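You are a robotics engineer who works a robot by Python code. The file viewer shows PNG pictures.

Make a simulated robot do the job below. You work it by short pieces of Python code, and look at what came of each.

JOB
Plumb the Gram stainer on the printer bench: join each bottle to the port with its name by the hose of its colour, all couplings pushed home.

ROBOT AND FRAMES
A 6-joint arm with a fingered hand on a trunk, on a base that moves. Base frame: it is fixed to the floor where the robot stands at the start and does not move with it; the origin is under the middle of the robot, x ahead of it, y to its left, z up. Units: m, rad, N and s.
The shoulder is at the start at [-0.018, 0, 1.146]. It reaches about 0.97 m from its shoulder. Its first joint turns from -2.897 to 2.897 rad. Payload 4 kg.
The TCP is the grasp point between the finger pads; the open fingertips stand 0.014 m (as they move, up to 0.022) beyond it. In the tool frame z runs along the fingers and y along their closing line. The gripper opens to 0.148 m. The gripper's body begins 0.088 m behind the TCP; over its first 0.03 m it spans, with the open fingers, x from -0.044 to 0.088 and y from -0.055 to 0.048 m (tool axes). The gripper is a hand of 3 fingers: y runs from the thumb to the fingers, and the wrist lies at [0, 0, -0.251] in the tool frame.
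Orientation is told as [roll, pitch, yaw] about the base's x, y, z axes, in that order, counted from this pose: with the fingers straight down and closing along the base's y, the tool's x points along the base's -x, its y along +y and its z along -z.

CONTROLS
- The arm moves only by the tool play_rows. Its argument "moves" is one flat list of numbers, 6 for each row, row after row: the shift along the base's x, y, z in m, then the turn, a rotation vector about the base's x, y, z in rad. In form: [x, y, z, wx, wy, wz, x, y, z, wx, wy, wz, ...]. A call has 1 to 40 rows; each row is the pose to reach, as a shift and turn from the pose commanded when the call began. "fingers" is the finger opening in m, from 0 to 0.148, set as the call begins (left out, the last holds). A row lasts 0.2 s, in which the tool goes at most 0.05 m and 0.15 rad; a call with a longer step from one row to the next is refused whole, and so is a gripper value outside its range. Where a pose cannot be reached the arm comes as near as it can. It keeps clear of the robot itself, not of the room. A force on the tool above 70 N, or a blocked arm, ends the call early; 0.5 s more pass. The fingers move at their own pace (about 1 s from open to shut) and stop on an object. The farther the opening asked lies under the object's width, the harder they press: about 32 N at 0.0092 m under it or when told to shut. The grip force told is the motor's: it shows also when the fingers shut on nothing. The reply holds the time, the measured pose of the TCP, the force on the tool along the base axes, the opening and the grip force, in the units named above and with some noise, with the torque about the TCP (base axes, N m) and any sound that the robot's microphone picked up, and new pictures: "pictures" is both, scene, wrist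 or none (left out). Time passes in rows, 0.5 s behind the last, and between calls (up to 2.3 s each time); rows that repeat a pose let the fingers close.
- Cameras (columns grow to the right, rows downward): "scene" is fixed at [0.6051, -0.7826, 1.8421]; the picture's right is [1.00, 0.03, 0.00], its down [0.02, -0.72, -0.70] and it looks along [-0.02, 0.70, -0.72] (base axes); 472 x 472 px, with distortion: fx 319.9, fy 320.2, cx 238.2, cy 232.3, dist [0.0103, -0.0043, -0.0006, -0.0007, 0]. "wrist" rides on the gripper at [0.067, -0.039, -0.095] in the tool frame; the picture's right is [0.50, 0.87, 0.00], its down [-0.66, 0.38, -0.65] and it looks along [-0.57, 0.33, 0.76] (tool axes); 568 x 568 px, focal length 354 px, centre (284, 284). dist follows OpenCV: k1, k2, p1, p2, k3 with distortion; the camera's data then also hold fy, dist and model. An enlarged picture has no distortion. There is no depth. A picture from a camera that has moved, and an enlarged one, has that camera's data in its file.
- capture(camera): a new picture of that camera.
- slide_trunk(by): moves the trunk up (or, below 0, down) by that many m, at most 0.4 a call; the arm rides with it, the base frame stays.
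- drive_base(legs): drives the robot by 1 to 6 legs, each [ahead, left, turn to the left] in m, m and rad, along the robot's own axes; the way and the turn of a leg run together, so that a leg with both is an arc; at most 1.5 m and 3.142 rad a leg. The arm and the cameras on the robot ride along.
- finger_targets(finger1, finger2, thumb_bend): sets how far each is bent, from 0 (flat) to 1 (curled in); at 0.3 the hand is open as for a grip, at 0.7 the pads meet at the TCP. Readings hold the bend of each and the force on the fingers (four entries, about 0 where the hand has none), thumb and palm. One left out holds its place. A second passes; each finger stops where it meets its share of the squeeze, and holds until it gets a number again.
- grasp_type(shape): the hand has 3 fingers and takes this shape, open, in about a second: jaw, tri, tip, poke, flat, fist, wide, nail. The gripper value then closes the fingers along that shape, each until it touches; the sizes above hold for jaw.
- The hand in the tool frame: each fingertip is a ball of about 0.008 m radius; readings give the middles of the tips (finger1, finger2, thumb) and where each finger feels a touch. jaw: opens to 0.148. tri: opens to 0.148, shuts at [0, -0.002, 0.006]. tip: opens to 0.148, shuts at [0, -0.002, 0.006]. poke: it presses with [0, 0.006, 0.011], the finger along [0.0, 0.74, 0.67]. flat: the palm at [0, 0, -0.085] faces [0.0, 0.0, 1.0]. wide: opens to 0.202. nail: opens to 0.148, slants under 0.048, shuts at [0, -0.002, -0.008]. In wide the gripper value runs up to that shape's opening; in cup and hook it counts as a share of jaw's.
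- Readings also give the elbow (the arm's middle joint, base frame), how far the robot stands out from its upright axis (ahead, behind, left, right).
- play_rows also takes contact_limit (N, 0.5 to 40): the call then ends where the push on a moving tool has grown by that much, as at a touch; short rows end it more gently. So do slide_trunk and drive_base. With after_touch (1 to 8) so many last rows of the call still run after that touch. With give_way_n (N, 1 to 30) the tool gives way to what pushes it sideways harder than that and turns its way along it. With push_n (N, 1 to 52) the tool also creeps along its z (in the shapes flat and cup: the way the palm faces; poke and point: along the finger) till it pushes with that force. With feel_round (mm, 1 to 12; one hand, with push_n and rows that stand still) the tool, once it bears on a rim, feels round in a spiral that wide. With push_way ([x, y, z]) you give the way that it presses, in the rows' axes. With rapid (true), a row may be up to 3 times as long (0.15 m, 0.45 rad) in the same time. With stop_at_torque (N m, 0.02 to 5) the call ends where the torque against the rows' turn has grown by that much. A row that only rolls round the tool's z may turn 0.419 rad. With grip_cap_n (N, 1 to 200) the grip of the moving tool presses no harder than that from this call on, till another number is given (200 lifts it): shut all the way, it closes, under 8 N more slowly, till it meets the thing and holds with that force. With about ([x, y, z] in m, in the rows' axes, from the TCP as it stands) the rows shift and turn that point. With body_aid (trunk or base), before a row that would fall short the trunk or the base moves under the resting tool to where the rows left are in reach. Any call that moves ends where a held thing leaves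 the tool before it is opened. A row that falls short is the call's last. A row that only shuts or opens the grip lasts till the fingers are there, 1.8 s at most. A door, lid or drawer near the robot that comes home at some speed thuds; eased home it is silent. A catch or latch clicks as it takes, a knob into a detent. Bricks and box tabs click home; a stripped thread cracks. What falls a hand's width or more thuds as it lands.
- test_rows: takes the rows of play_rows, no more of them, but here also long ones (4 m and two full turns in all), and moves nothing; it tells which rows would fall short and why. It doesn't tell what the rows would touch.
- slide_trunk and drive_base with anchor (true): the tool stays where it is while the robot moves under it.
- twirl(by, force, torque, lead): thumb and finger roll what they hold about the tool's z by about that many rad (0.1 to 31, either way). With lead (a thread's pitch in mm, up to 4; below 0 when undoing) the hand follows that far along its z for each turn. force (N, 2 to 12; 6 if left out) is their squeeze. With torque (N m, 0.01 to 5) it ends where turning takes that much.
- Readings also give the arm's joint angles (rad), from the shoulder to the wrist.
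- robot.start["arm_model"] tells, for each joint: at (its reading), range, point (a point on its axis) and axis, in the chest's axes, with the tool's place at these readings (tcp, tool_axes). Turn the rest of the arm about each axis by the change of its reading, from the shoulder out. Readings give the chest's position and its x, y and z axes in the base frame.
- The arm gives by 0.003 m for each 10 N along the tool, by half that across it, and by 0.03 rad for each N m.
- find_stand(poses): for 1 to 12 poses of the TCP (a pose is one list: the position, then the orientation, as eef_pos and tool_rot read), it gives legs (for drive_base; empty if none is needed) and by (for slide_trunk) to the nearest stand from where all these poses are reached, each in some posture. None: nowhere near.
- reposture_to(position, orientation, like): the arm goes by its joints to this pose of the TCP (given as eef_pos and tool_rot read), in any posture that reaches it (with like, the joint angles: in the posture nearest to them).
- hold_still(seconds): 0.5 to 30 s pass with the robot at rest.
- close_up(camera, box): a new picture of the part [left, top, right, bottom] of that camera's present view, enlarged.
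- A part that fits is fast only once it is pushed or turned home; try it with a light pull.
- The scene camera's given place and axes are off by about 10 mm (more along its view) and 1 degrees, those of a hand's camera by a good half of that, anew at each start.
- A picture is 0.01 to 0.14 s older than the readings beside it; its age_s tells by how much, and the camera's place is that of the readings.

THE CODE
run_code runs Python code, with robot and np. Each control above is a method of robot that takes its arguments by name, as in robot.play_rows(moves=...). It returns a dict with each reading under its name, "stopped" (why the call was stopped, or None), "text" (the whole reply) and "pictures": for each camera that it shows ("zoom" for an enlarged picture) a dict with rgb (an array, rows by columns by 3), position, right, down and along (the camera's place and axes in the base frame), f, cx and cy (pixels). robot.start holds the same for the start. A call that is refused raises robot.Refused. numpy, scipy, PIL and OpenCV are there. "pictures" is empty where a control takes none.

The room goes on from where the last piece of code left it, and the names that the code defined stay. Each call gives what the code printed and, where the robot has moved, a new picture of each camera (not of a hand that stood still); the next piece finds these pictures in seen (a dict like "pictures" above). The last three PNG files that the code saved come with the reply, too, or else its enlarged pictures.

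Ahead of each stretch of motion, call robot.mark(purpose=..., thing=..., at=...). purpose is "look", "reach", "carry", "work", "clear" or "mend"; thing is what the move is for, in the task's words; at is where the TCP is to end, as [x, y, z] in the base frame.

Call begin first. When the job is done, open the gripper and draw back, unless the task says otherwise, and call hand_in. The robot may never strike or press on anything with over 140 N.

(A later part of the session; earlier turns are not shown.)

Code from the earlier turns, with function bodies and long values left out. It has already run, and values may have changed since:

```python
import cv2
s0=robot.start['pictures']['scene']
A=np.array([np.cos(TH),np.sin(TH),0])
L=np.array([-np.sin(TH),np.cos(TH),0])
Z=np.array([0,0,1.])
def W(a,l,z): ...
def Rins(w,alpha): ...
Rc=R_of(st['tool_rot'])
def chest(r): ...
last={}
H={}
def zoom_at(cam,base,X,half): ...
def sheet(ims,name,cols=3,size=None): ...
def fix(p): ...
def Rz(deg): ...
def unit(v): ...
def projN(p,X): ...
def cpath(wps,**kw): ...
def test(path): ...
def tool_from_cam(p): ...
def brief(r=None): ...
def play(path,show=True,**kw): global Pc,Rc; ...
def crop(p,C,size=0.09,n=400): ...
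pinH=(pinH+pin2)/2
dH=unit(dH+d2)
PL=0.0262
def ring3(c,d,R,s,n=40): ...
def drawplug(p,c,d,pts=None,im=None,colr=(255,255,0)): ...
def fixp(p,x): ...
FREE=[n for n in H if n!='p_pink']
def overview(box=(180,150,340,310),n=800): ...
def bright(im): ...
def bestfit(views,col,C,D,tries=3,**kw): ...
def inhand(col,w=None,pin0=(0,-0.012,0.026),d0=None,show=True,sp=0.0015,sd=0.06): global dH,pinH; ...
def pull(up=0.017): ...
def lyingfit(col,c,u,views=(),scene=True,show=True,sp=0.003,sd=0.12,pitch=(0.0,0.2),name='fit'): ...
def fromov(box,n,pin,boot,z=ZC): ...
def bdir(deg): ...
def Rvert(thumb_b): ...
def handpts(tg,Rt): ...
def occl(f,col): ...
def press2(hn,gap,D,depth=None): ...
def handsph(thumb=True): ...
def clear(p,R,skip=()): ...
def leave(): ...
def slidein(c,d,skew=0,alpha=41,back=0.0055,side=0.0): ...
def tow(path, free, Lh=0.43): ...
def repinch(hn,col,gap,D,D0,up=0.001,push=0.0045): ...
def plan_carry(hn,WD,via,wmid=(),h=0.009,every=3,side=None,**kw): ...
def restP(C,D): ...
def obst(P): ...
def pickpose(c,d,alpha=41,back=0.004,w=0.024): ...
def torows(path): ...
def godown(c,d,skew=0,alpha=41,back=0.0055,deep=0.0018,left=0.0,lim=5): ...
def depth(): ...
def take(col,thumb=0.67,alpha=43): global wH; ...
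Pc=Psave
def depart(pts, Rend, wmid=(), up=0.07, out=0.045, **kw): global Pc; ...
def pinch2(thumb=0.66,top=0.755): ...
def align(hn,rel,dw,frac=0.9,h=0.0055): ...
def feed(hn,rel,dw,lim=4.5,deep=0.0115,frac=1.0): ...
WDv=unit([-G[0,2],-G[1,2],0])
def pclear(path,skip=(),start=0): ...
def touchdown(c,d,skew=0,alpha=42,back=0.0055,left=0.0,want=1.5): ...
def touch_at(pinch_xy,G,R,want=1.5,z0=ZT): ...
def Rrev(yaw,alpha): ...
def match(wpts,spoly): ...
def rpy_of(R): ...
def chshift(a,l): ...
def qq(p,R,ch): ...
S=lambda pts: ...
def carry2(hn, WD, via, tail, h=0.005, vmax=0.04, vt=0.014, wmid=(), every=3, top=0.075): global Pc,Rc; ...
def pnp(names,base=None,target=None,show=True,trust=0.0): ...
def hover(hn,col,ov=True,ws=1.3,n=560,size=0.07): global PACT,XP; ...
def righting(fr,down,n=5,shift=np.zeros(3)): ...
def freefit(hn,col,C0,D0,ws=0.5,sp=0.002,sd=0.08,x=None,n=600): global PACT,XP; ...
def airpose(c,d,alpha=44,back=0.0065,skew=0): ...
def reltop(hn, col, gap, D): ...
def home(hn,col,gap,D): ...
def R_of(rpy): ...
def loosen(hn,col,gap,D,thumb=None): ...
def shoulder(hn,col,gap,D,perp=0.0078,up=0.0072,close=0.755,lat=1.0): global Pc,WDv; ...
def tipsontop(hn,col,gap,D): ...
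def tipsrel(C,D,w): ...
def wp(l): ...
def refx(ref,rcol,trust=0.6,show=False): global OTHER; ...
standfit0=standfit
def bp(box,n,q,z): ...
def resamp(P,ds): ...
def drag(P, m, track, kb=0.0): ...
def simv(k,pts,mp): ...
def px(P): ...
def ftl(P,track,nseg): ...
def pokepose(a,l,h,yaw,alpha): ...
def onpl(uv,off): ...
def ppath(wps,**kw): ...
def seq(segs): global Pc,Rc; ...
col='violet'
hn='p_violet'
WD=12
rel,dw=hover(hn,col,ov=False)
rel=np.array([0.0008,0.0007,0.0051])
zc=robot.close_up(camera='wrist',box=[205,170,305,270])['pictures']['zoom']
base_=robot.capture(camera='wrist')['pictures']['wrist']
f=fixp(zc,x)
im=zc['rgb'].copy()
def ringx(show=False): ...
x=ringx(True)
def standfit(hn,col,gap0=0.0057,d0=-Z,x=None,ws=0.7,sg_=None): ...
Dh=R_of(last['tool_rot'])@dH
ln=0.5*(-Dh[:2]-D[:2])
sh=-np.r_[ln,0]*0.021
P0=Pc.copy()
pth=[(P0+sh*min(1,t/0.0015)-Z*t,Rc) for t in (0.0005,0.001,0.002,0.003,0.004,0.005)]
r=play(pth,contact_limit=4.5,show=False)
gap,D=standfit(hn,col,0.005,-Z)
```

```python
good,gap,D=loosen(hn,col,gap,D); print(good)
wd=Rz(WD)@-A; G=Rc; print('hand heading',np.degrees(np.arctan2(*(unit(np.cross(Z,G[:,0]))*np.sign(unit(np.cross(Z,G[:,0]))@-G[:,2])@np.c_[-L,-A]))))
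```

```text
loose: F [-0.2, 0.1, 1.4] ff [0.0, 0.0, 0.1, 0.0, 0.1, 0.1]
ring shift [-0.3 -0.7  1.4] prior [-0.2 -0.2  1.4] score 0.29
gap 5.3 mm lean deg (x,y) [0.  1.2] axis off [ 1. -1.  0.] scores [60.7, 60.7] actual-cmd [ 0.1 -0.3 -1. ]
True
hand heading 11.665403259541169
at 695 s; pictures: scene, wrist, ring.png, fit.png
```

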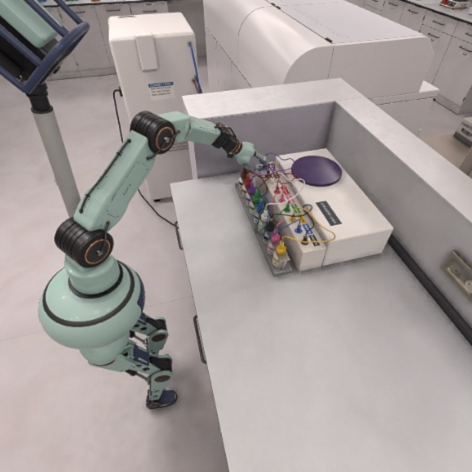

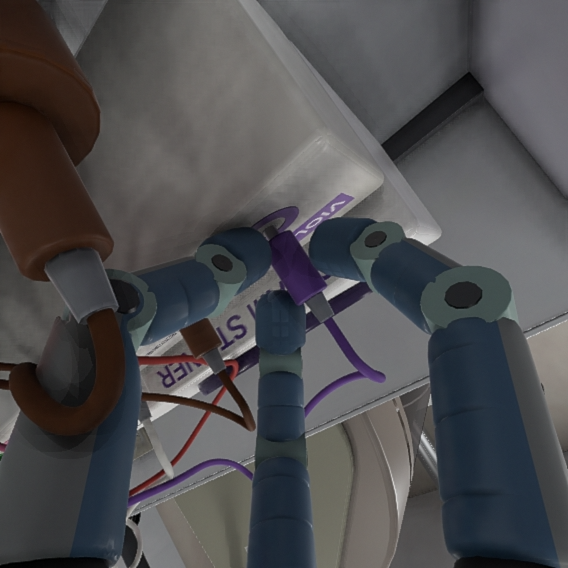

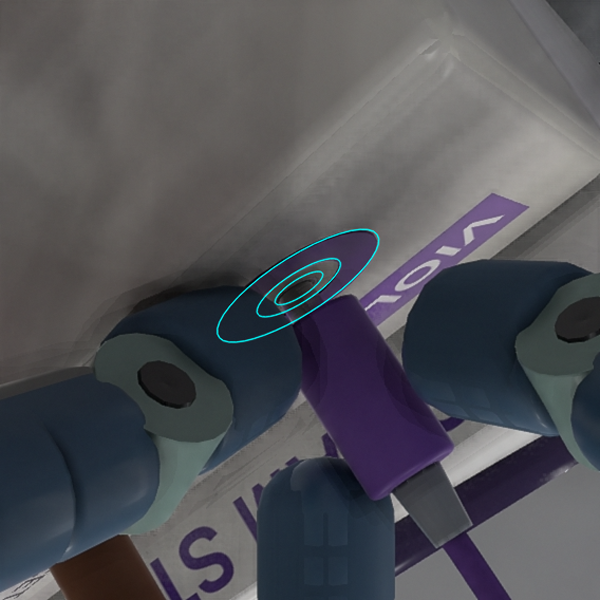

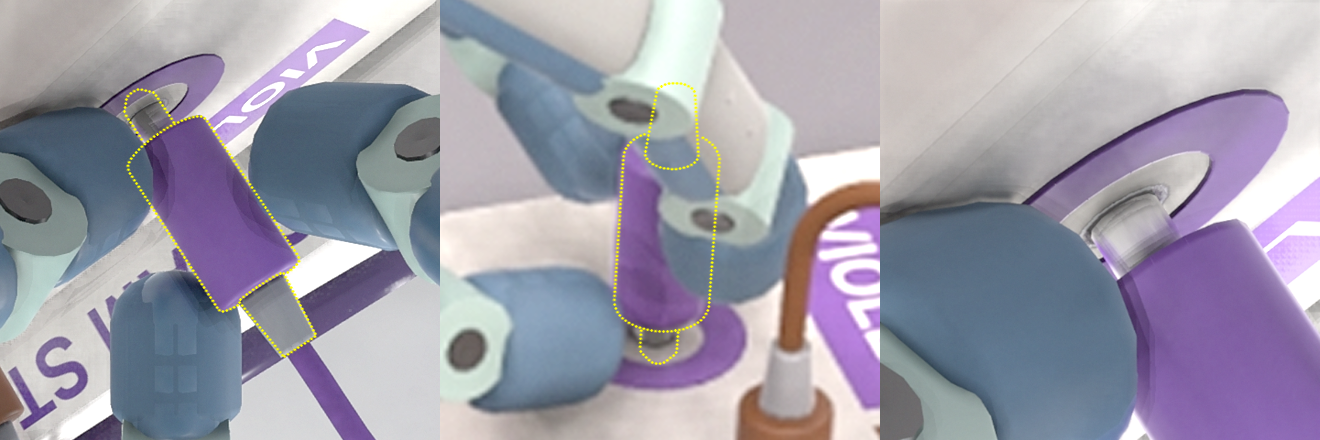

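```python
robot.mark(purpose='work',thing='press the violet coupling home in the VIOLET port',at=[float(v) for v in H[hn]+Z*0.03])
ok,gap,D=home(hn,col,gap,D); print(ok,FREE)
```

```text
top seen off by [ 0.9 -1.   0. ] lean [0.3 1.8] [46.5, 46.2]
move [-4.4  0.3 15.3]
on the shoulder: F [0.8, 1.3, 2.6] ff [8.4, 7.7] [[0.0088, 0.0022, 0.0039], [-0.0086, 0.0016, 0.003]]
ring shift [-0.6  1.1  1.8] prior [-1.1  1.1  1. ] score 0.35
gap 5.7 mm lean deg (x,y) [-6.1 -4. ] axis off [ 0.1 -0.9 -0.1] scores [49.4, 49.0] actual-cmd [ 1.2 -0.8  0.1]
OFF [ 0.0024 -0.0014  0.006 ]
pressed: F [0.4, -0.5, 15.6] ff [12.3, 12.3] heard snap None
True
pull: F [1.5, -0.3, 0.2] ff [4.3, 4.0] None
True []
at 700 s; pictures: scene, wrist, ring.png, fit.png, home.png
```

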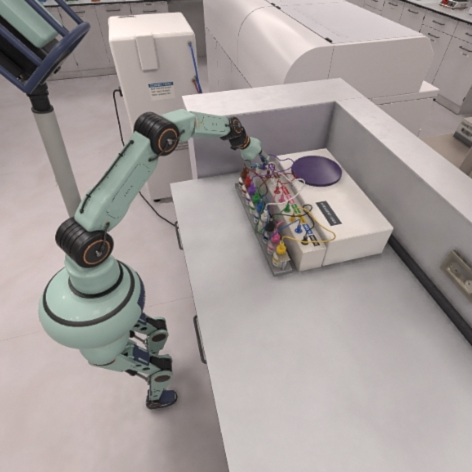

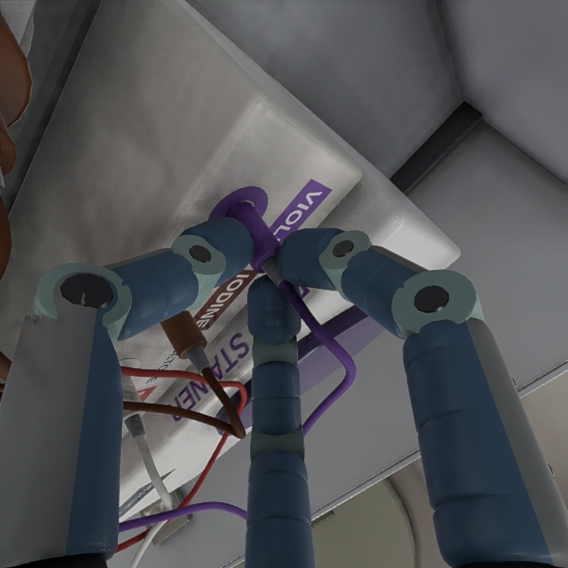

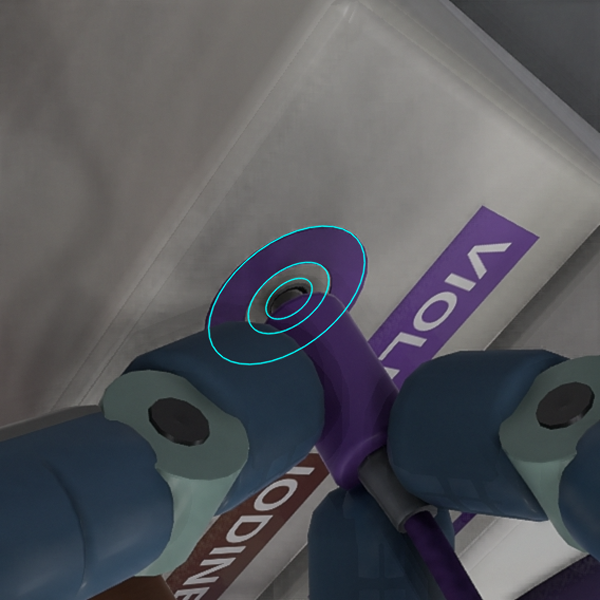

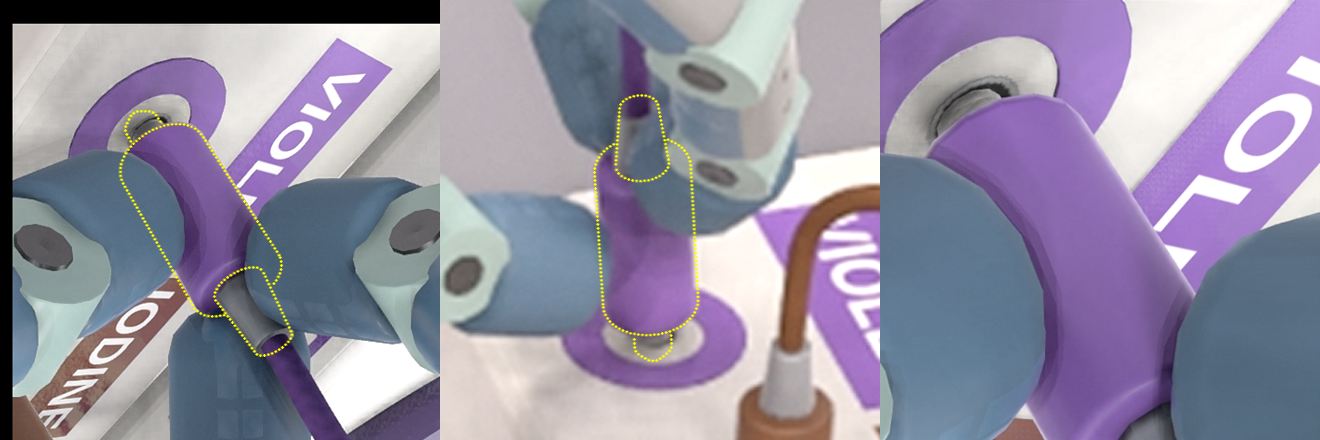

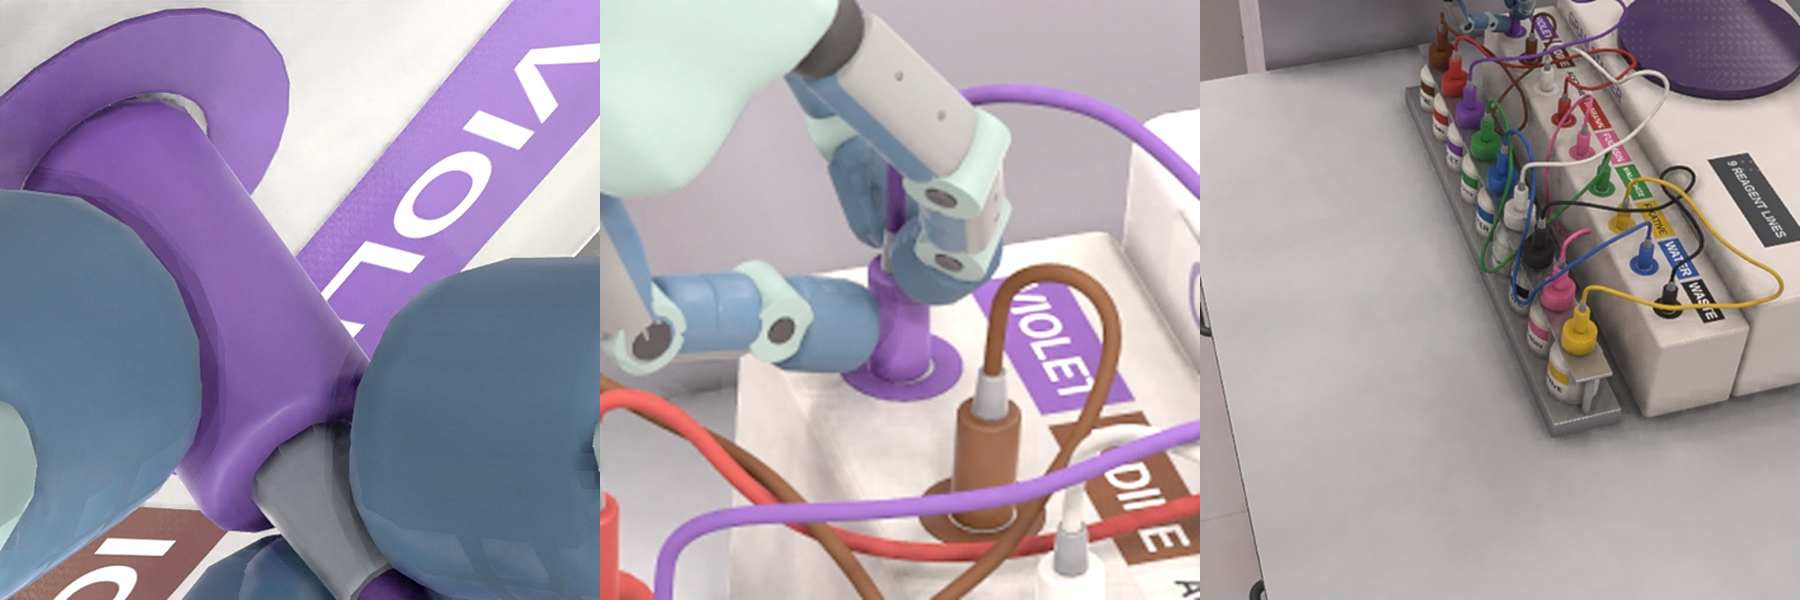

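```python
P0=Pc.copy(); head=[(P0+Z*0.08*a+WDv*0.035*b,Rc) for a,b in ((0.12,0.2),(0.45,0.55),(0.9,0.95))]
Pend=W(0.47,0.06,1.24); Rend=Rins(Rz(-5)@-A,25); print(qq(Pend,Rend,chest(last)))
Pc=head[-1][0]; tail=cpath([(Pc+Z*0.06+WDv*0.04,Rc),(Pend,Rend)],vmax=0.04); Pc=P0
print([clear(p,R,skip=('p_violet',))[0][:2] for p,R in head+tail]); test(head+tail)
sheet([overview((225,140,305,220),300)],'ov',1,300)
```

```text
[-0.8, -0.07, 1.83, -0.47, 1.07, 1.06]
[(12, 'b_brown'), (31, 'b_brown'), (62, 'b_brown'), (75, 'b_brown'), (97, 'b_red'), (114, 'b_red'), (136, 'b_red'), (160, 'wall'), (175, 'wall'), (190, 'wall'), (207, 'wall'), (221, 'wall'), (227, 'wall')]
13 rows: every row is in reach
at 700 s; pictures: scene, wrist, ov.png
```

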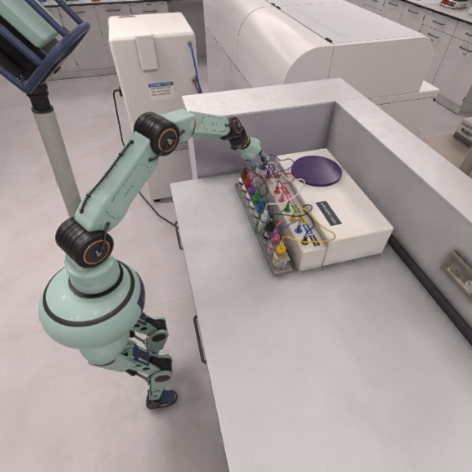

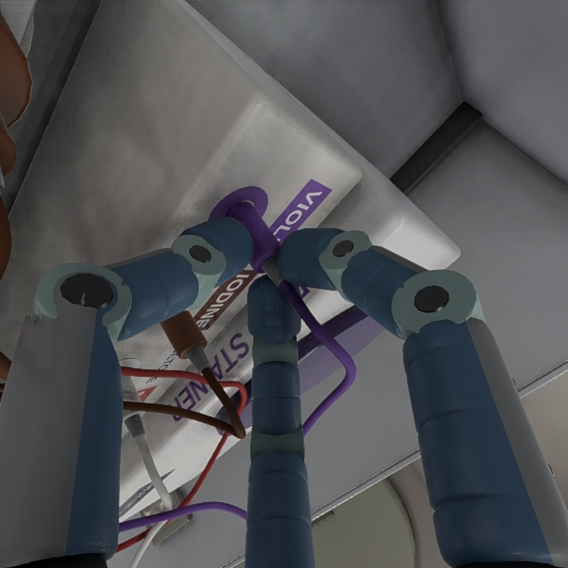

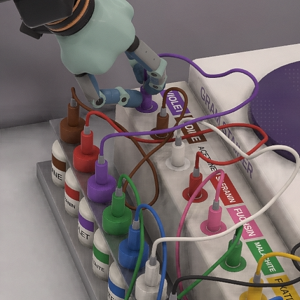

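```python
robot.mark(purpose='clear',thing='violet coupling in the VIOLET port',at=[float(v) for v in Pend])
r=play(head+tail[:2],fingers=0.024,show=False)
r=play(tail[2:],fingers=0.12); print(r.get('heard'))
names=['brown','red','violet','green','blue','white','black','pink','yellow']
ims=[]
for pre_ in ('b_','p_'):
    for c_ in names:
        X=H[pre_+c_]; q=crop(fix(zoom_at('scene',fix(s0),X+Z*0.014,20)),X+Z*0.014,0.075,300)
        im=drawplug(q,X+Z*PL/2,-Z); cv2.putText(im,pre_+c_,(5,20),0,0.6,(255,255,255),2); ims.append(im)
sheet(ims[:9],'bottles',5,360); sheet(ims[9:],'ports',5,360)
sheet([overview((225,140,365,280),1100)],'ov',1,1100)
```

```text
t 704.6 stop None pos [0.4327 0.1956 1.2352] al [0.4712 0.0589 1.2352] rpy [0.442, 0.0, -1.356] F [0.2, 0.1, 0.8] w 0.1186 gf 0.1
OFF [ 0.0015 -0.0007 -0.0048]
None
at 705 s; pictures: scene, wrist, bottles.png, ports.png, ov.png
```

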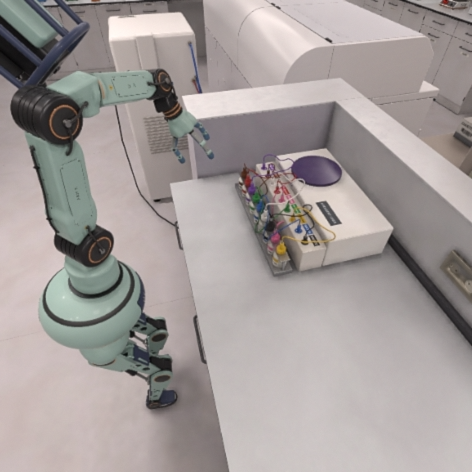

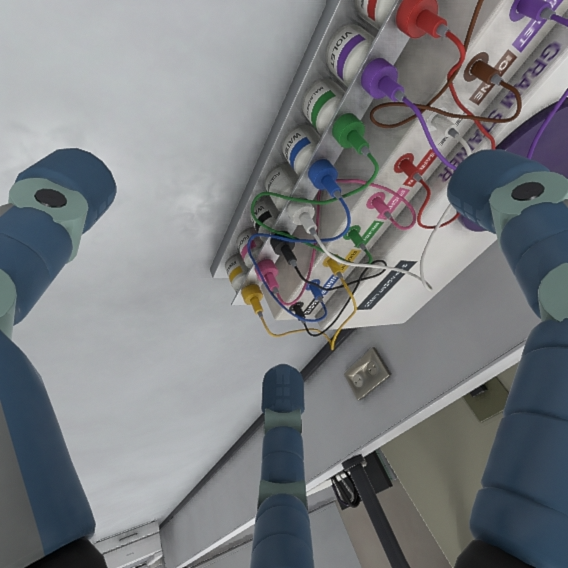

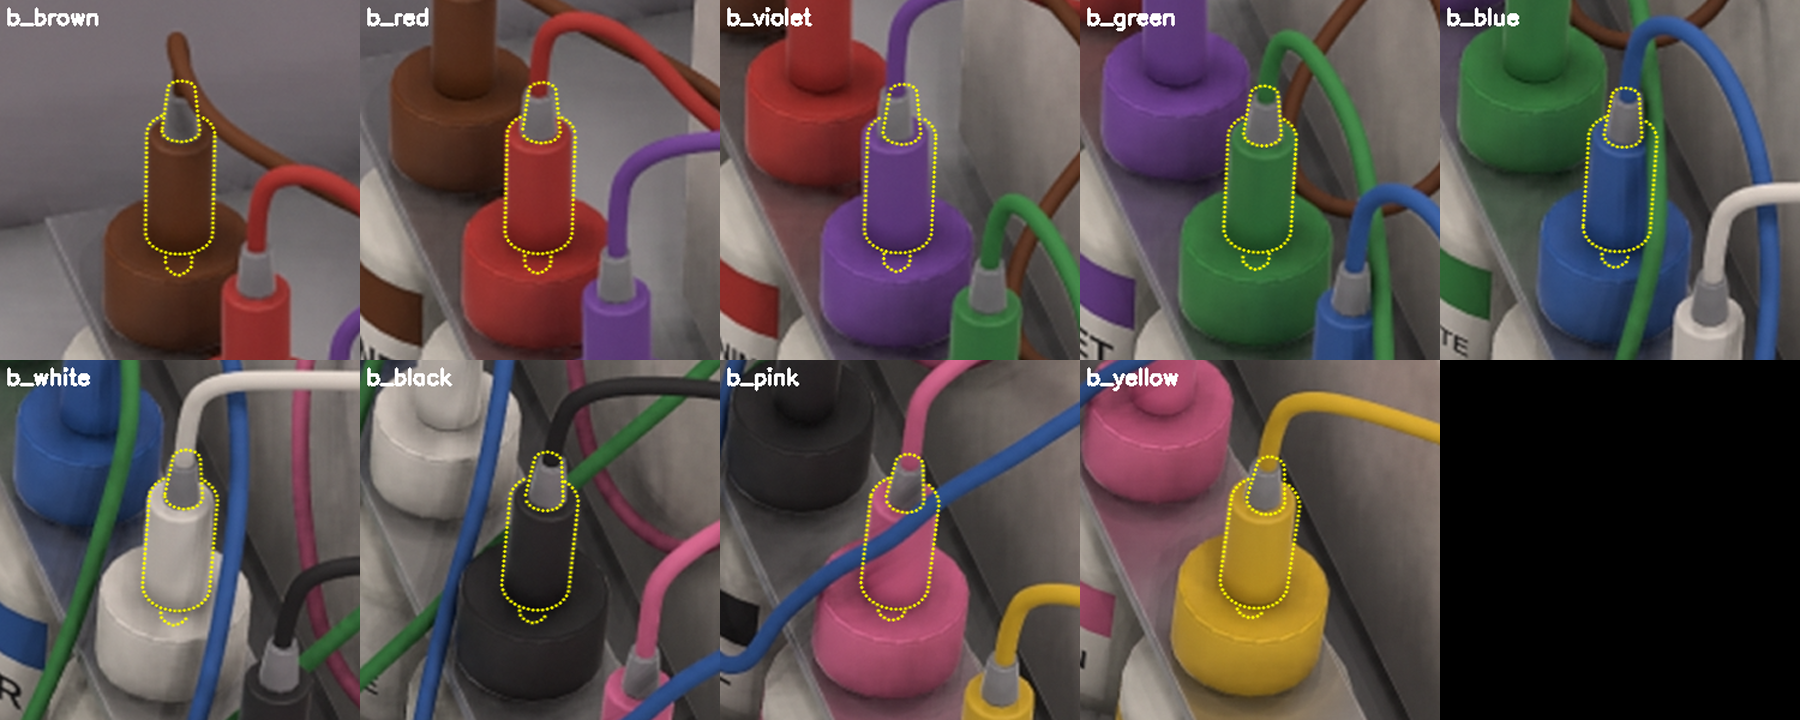

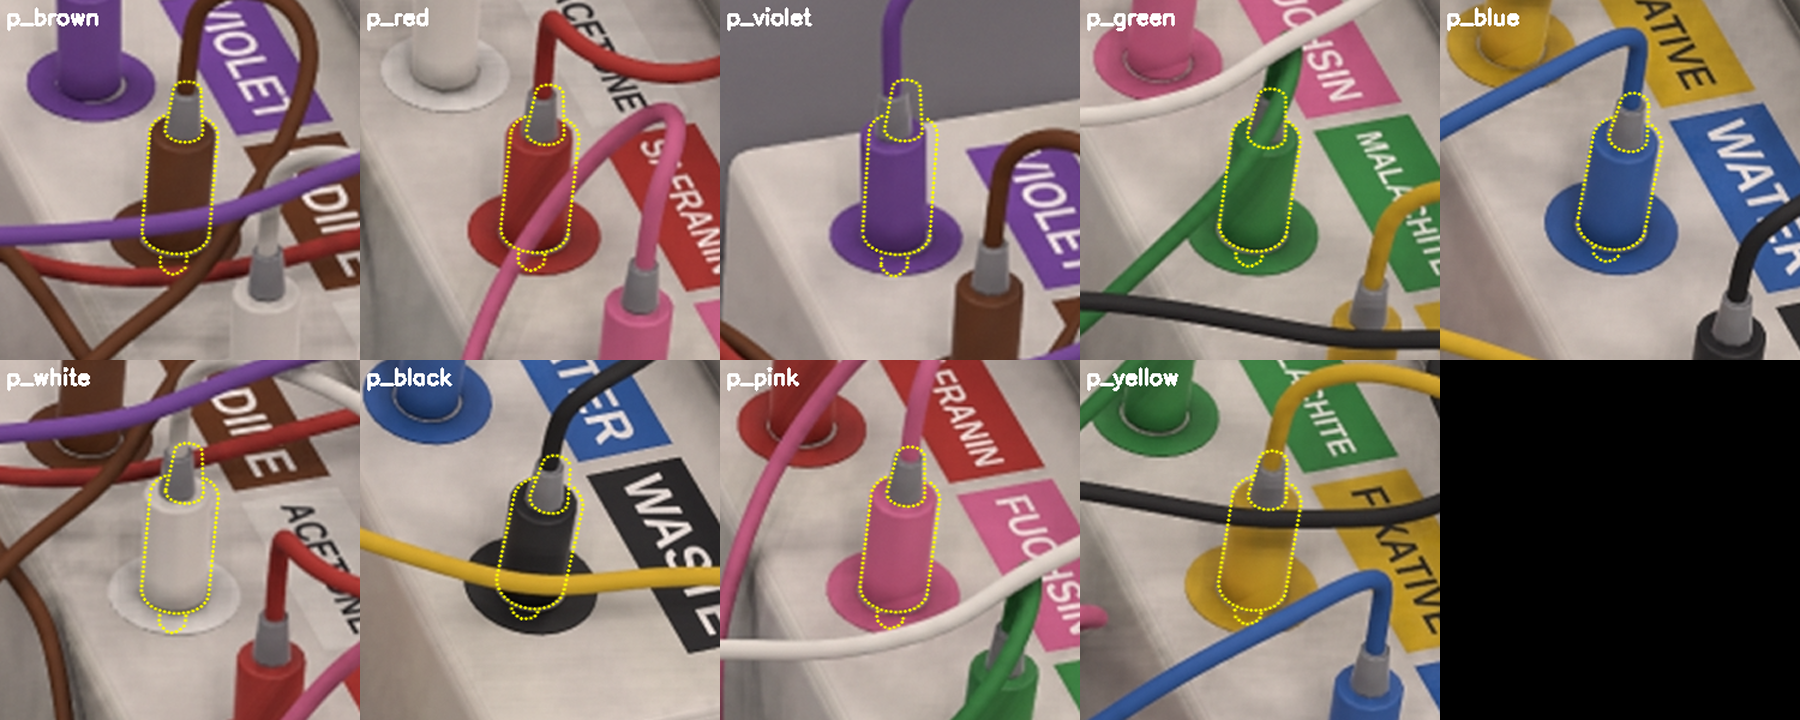

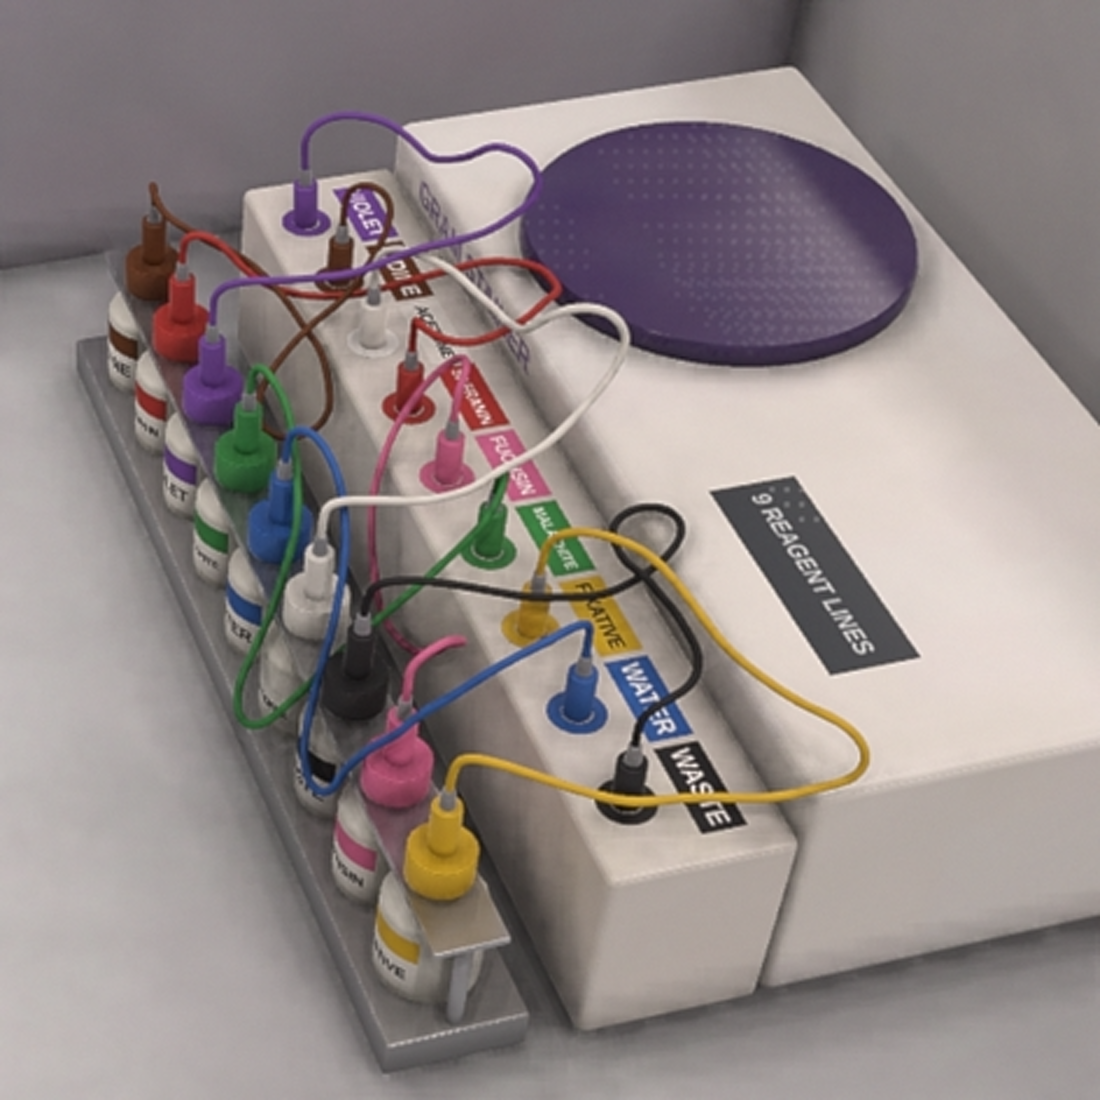

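```python
OTHER=[]
for pre_ in ('b_','p_'):
    for c_ in names:
        X=H[pre_+c_]; f=fix(zoom_at('scene',fix(s0),X+Z*0.014,20))
        def pr(C,D): return 0.5*(np.linalg.norm(np.cross(X-C,D),axis=1)/0.0005)**2+0.5*(D[:,1]/0.02)**2
        C,D,sc,sp_=bestfit([f],c_,X+Z*(PL/2+0.001),-Z,sp=0.0015,sd=0.03,prior=pr,tries=1)
        print(pre_+c_,'gap %.1f'%(((X-C)@D-PL/2)*1000),'lean x %.1f'%np.degrees(-D[0]),sc)
wb=robot.capture(camera='wrist')['pictures']['wrist']
a=robot.close_up(camera='wrist',box=[468,0,568,100])['pictures']['zoom']
b=zoom_at('scene',fix(s0),H['p_violet']+Z*0.012,14)
c_=robot.close_up(camera='wrist',box=[210,0,430,220])['pictures']['zoom']
sheet([bright(a['rgb']),bright(b['rgb']),c_['rgb']],'fit',3,600)
sheet([overview((0,0,472,472),900),cv2.resize(s0['rgb'],(900,900),interpolation=cv2.INTER_CUBIC)],'ov',2,900)
```

```text
b_brown gap -0.8 lean x 1.0 [38.3]
b_red gap -0.5 lean x -1.7 [45.5]
b_violet gap -0.3 lean x -2.8 [39.9]
b_green gap -0.7 lean x 0.3 [45.5]
b_blue gap 1.2 lean x 0.8 [39.2]
b_white gap -0.7 lean x -0.8 [47.1]
b_black gap -0.4 lean x 1.0 [42.6]
b_pink gap 0.8 lean x 0.2 [32.2]
b_yellow gap -0.4 lean x -1.4 [43.0]
p_brown gap 0.2 lean x -0.2 [54.5]
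p_red gap 0.1 lean x -2.8 [47.1]
p_violet gap -0.3 lean x -2.5 [38.3]
p_green gap 0.3 lean x 0.5 [43.4]
p_blue gap 0.4 lean x -1.3 [48.7]
p_white gap -0.5 lean x -3.8 [32.7]
p_black gap 0.2 lean x -2.0 [54.4]
p_pink gap -0.0 lean x -1.2 [41.0]
p_yellow gap -0.3 lean x -0.3 [39.6]
at 705 s; pictures: fit.png, ov.png
```

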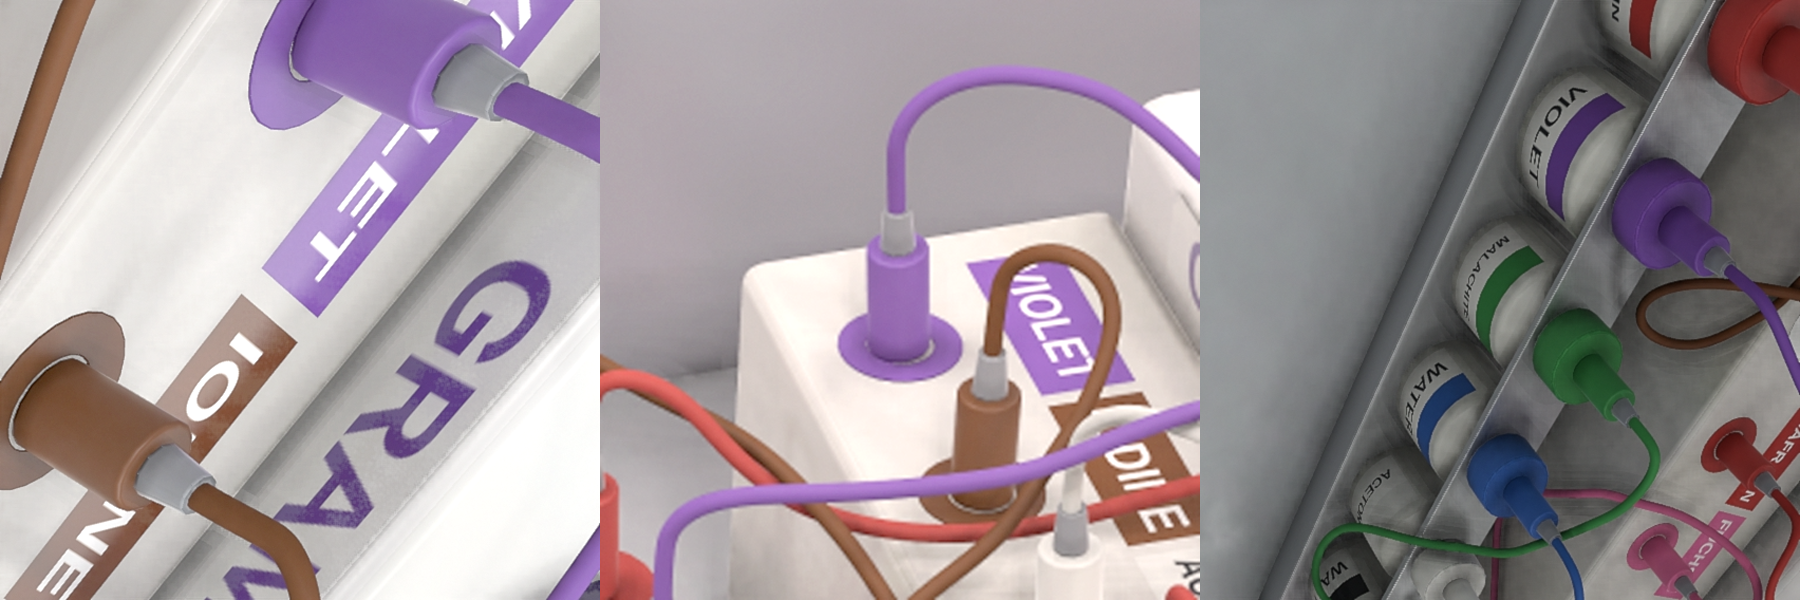

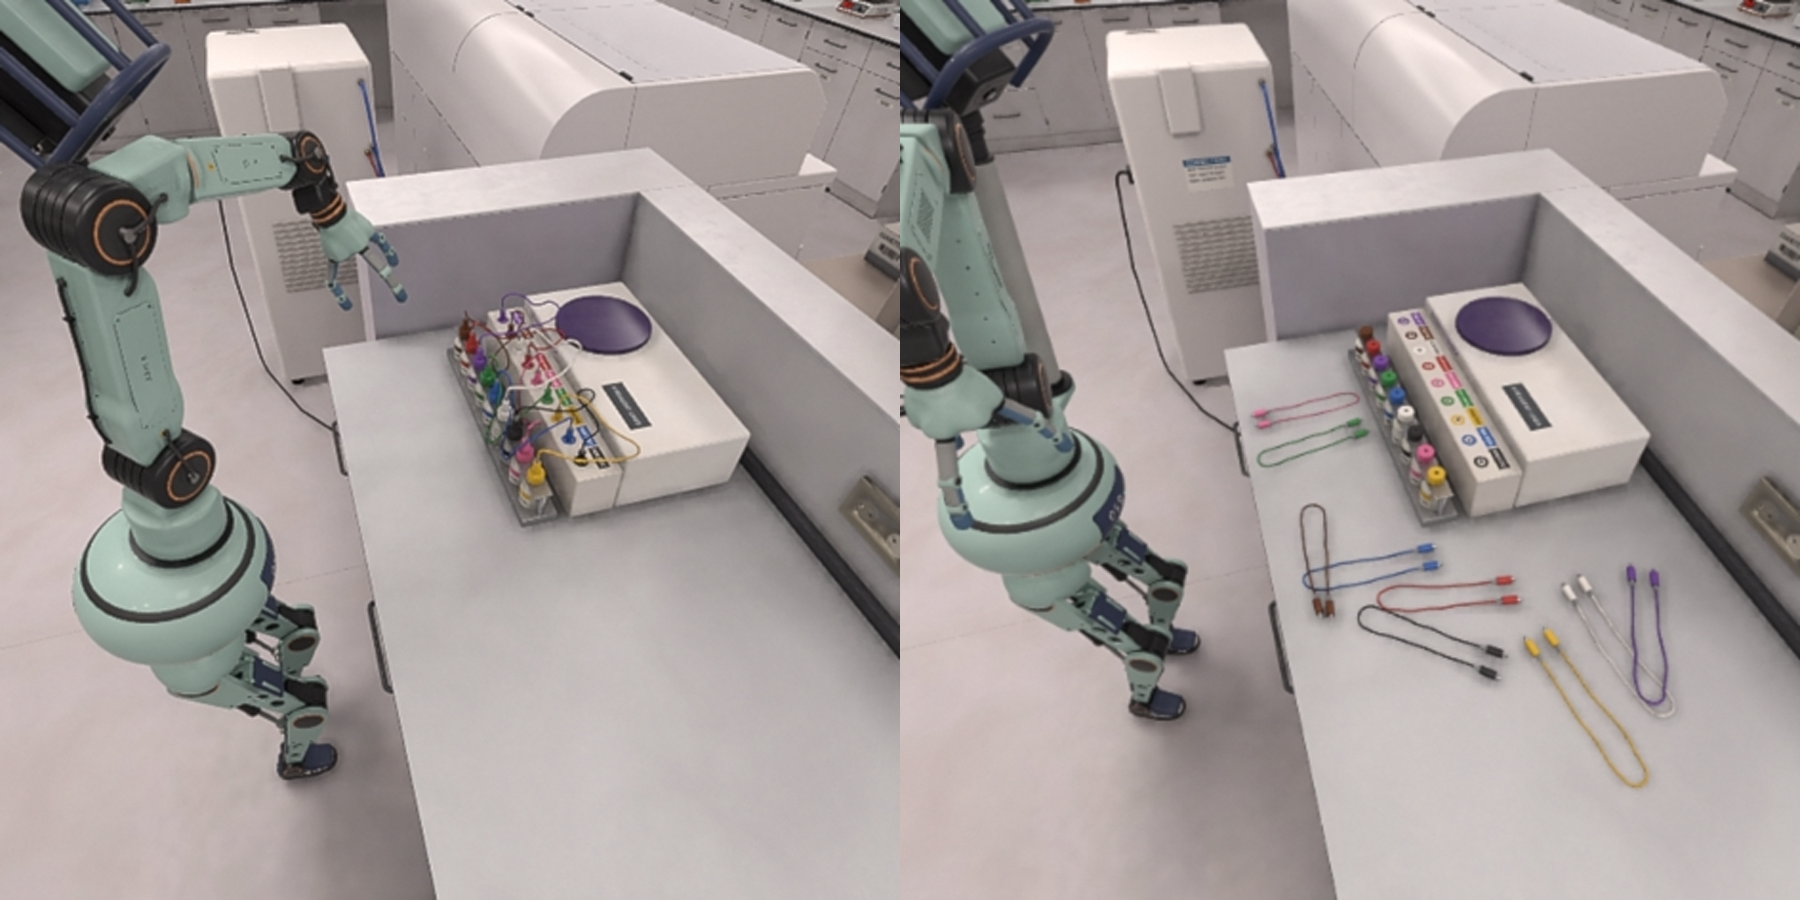

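Request:
hand_in()

```text
Handed in.
```

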